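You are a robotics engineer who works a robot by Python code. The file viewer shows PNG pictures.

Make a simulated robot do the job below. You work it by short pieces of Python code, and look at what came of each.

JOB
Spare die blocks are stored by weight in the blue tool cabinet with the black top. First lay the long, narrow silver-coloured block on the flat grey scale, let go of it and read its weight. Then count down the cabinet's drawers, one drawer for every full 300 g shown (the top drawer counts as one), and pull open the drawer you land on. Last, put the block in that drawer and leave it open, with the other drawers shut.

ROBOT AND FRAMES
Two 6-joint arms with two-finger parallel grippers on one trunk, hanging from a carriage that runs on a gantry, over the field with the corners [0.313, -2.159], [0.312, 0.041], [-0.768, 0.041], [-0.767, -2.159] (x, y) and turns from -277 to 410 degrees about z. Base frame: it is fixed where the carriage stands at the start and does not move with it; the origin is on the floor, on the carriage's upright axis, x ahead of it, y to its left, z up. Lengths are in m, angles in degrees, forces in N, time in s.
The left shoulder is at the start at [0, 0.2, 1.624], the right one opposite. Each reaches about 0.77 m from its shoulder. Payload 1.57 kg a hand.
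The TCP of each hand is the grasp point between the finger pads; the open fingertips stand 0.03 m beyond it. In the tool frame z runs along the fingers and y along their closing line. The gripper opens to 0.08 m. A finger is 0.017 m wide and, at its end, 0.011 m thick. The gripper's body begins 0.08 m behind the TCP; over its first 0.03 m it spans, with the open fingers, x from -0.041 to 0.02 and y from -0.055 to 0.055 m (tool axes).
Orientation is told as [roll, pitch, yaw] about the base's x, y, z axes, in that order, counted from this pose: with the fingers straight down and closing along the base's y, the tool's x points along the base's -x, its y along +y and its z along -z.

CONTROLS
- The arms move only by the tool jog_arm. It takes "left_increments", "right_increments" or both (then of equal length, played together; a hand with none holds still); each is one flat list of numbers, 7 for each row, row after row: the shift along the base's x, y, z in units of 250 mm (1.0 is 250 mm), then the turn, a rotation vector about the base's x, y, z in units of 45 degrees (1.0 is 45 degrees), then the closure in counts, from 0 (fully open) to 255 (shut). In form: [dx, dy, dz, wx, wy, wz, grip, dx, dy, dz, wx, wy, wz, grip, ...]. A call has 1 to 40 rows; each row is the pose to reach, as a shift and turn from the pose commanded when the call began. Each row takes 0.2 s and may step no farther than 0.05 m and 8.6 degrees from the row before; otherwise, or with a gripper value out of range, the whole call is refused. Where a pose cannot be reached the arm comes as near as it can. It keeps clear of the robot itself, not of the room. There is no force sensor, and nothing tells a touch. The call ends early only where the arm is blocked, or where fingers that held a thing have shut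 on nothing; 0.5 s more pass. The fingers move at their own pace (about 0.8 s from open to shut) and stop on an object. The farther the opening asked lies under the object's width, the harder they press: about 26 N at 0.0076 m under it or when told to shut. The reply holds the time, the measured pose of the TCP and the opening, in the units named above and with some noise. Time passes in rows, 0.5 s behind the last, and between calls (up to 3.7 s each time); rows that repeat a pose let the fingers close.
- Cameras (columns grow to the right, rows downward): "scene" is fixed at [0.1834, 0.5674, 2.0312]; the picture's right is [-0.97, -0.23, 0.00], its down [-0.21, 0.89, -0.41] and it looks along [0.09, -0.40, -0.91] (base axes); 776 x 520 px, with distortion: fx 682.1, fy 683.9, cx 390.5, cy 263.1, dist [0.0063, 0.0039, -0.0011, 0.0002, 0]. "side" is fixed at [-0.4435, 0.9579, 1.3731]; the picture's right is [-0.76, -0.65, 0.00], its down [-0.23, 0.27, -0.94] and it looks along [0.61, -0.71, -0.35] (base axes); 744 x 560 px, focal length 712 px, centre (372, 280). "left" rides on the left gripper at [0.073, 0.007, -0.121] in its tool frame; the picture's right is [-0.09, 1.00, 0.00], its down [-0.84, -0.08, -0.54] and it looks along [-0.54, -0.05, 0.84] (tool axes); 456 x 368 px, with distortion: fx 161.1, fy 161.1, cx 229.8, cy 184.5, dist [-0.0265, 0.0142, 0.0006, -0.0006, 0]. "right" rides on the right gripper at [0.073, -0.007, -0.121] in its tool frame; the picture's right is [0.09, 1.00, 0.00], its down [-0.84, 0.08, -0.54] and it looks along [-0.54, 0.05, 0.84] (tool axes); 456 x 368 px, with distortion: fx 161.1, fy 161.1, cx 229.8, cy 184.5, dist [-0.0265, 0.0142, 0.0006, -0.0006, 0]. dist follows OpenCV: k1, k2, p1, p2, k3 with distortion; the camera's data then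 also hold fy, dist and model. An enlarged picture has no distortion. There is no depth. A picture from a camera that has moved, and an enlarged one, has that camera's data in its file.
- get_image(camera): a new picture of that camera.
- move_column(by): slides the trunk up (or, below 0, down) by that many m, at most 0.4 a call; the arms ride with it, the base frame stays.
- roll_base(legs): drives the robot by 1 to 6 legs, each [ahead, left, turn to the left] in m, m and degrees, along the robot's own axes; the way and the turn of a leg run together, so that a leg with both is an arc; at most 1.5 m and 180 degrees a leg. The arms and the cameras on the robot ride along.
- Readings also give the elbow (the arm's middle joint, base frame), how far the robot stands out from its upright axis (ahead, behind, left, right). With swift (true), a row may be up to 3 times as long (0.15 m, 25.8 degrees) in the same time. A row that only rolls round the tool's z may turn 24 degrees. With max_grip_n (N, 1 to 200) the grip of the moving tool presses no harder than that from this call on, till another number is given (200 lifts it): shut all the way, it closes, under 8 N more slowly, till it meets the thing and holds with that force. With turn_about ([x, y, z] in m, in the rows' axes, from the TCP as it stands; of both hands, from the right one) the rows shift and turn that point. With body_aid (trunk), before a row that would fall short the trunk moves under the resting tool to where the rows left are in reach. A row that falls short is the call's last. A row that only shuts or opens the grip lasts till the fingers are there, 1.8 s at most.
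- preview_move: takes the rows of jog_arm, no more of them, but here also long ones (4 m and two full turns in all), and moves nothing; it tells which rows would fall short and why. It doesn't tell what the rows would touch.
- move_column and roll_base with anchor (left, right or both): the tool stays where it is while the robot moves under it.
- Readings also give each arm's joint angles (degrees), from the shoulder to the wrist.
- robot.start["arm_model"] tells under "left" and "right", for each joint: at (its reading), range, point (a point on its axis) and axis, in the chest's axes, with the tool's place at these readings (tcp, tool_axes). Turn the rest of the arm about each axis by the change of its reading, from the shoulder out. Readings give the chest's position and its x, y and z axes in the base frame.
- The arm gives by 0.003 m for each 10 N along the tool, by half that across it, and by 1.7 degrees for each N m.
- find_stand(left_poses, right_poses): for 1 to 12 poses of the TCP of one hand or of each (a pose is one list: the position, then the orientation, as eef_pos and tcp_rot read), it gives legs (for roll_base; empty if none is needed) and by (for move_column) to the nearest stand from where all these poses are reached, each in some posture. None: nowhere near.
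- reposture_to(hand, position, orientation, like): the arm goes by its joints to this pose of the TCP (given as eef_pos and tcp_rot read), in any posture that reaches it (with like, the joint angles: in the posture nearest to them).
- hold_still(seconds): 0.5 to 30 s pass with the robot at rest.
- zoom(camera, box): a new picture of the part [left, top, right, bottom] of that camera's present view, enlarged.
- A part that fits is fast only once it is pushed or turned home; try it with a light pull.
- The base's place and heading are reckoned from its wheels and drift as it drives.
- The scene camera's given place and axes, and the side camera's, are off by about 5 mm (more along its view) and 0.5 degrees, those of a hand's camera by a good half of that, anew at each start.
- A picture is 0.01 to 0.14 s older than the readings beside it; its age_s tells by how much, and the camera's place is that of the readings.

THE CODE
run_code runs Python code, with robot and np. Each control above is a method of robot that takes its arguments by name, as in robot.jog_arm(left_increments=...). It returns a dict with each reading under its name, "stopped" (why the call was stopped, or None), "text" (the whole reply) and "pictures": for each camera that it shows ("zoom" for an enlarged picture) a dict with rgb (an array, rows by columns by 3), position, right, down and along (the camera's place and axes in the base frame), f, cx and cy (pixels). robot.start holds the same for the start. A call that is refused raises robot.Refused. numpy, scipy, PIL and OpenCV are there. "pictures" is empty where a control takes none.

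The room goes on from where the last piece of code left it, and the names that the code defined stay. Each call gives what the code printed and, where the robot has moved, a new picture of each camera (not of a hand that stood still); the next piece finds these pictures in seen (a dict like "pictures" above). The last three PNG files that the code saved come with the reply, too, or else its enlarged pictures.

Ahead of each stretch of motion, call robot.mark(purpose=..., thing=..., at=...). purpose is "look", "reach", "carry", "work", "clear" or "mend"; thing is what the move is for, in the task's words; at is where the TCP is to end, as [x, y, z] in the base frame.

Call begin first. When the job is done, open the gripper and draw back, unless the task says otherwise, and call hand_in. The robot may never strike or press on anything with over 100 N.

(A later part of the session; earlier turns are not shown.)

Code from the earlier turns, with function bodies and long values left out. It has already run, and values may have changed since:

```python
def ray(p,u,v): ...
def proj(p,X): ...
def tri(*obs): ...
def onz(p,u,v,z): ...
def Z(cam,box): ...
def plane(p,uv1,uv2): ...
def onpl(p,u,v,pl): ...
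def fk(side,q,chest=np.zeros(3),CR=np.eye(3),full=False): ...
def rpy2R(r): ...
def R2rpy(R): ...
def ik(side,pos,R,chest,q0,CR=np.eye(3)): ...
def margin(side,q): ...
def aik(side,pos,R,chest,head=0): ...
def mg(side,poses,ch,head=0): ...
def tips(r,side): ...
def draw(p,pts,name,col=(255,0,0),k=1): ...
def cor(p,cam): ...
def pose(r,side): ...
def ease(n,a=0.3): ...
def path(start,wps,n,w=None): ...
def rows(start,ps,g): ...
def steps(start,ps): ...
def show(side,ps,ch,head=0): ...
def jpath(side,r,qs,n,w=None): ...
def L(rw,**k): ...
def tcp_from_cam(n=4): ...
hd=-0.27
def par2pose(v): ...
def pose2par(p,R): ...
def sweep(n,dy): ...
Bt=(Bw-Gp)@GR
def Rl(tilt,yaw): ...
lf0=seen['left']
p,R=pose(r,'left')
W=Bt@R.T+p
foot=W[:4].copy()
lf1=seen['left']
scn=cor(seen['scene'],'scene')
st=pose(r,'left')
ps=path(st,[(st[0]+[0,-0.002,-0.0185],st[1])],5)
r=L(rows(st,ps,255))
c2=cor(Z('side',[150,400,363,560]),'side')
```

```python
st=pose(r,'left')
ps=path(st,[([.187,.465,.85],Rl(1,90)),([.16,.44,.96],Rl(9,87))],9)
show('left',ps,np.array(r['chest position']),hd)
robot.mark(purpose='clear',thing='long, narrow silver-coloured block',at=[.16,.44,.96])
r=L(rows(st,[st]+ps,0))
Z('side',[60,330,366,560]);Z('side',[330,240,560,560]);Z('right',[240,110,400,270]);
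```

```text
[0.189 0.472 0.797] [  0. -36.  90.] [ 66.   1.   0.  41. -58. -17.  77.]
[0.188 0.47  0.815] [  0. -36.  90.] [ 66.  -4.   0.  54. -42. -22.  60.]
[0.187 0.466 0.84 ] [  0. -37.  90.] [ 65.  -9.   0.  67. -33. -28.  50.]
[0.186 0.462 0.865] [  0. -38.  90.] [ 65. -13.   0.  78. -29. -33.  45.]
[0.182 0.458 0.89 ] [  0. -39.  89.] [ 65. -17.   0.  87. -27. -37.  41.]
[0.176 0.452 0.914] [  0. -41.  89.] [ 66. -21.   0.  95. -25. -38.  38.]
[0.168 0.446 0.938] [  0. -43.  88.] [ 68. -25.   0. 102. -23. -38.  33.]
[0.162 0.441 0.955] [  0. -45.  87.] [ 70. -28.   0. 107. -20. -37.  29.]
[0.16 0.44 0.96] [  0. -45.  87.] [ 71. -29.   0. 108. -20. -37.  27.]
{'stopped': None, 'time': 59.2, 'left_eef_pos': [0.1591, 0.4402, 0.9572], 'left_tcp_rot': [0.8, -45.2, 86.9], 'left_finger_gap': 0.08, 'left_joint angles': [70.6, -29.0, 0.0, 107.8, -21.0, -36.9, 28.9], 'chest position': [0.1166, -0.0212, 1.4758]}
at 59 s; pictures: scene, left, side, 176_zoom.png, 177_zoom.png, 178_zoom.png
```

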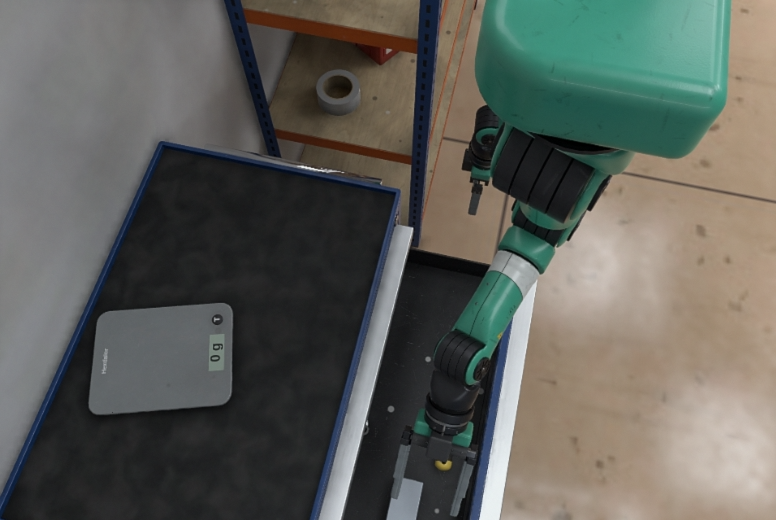

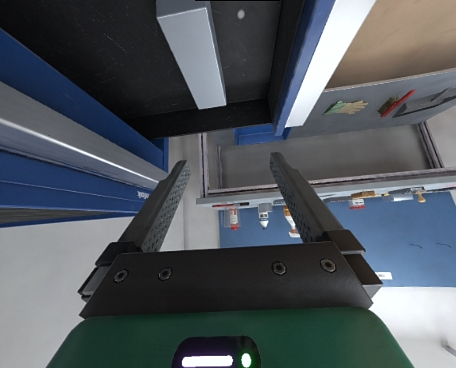

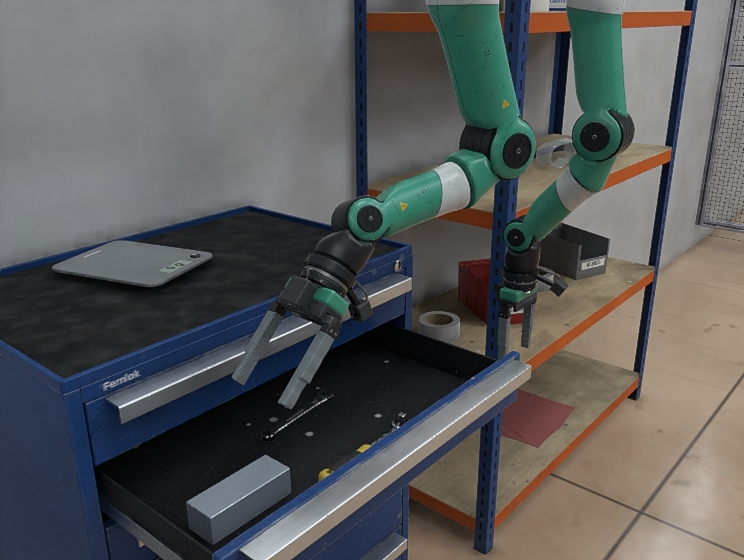

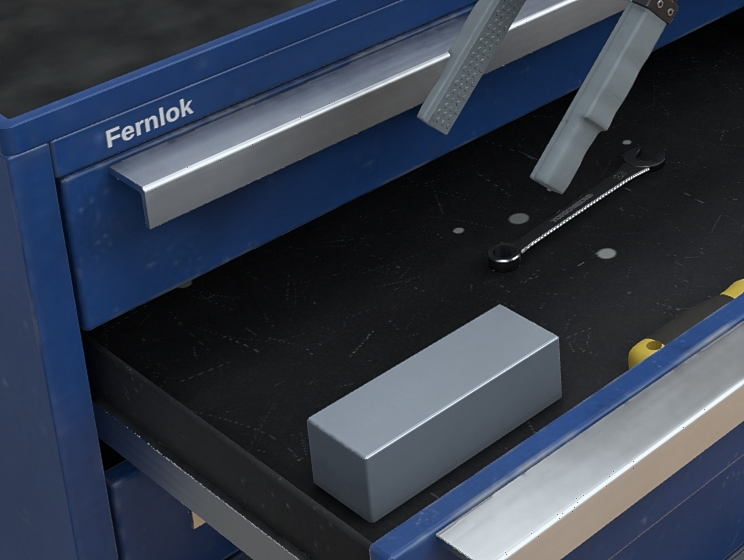

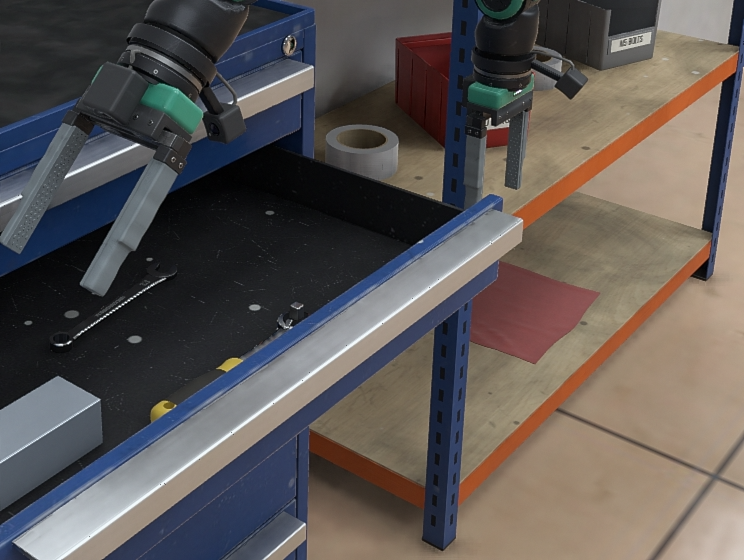

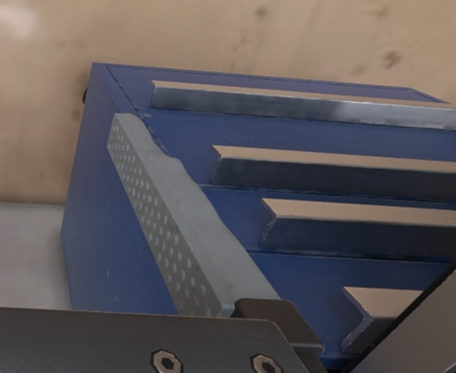

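Request:
hand_in()

```text
Handed in.
```

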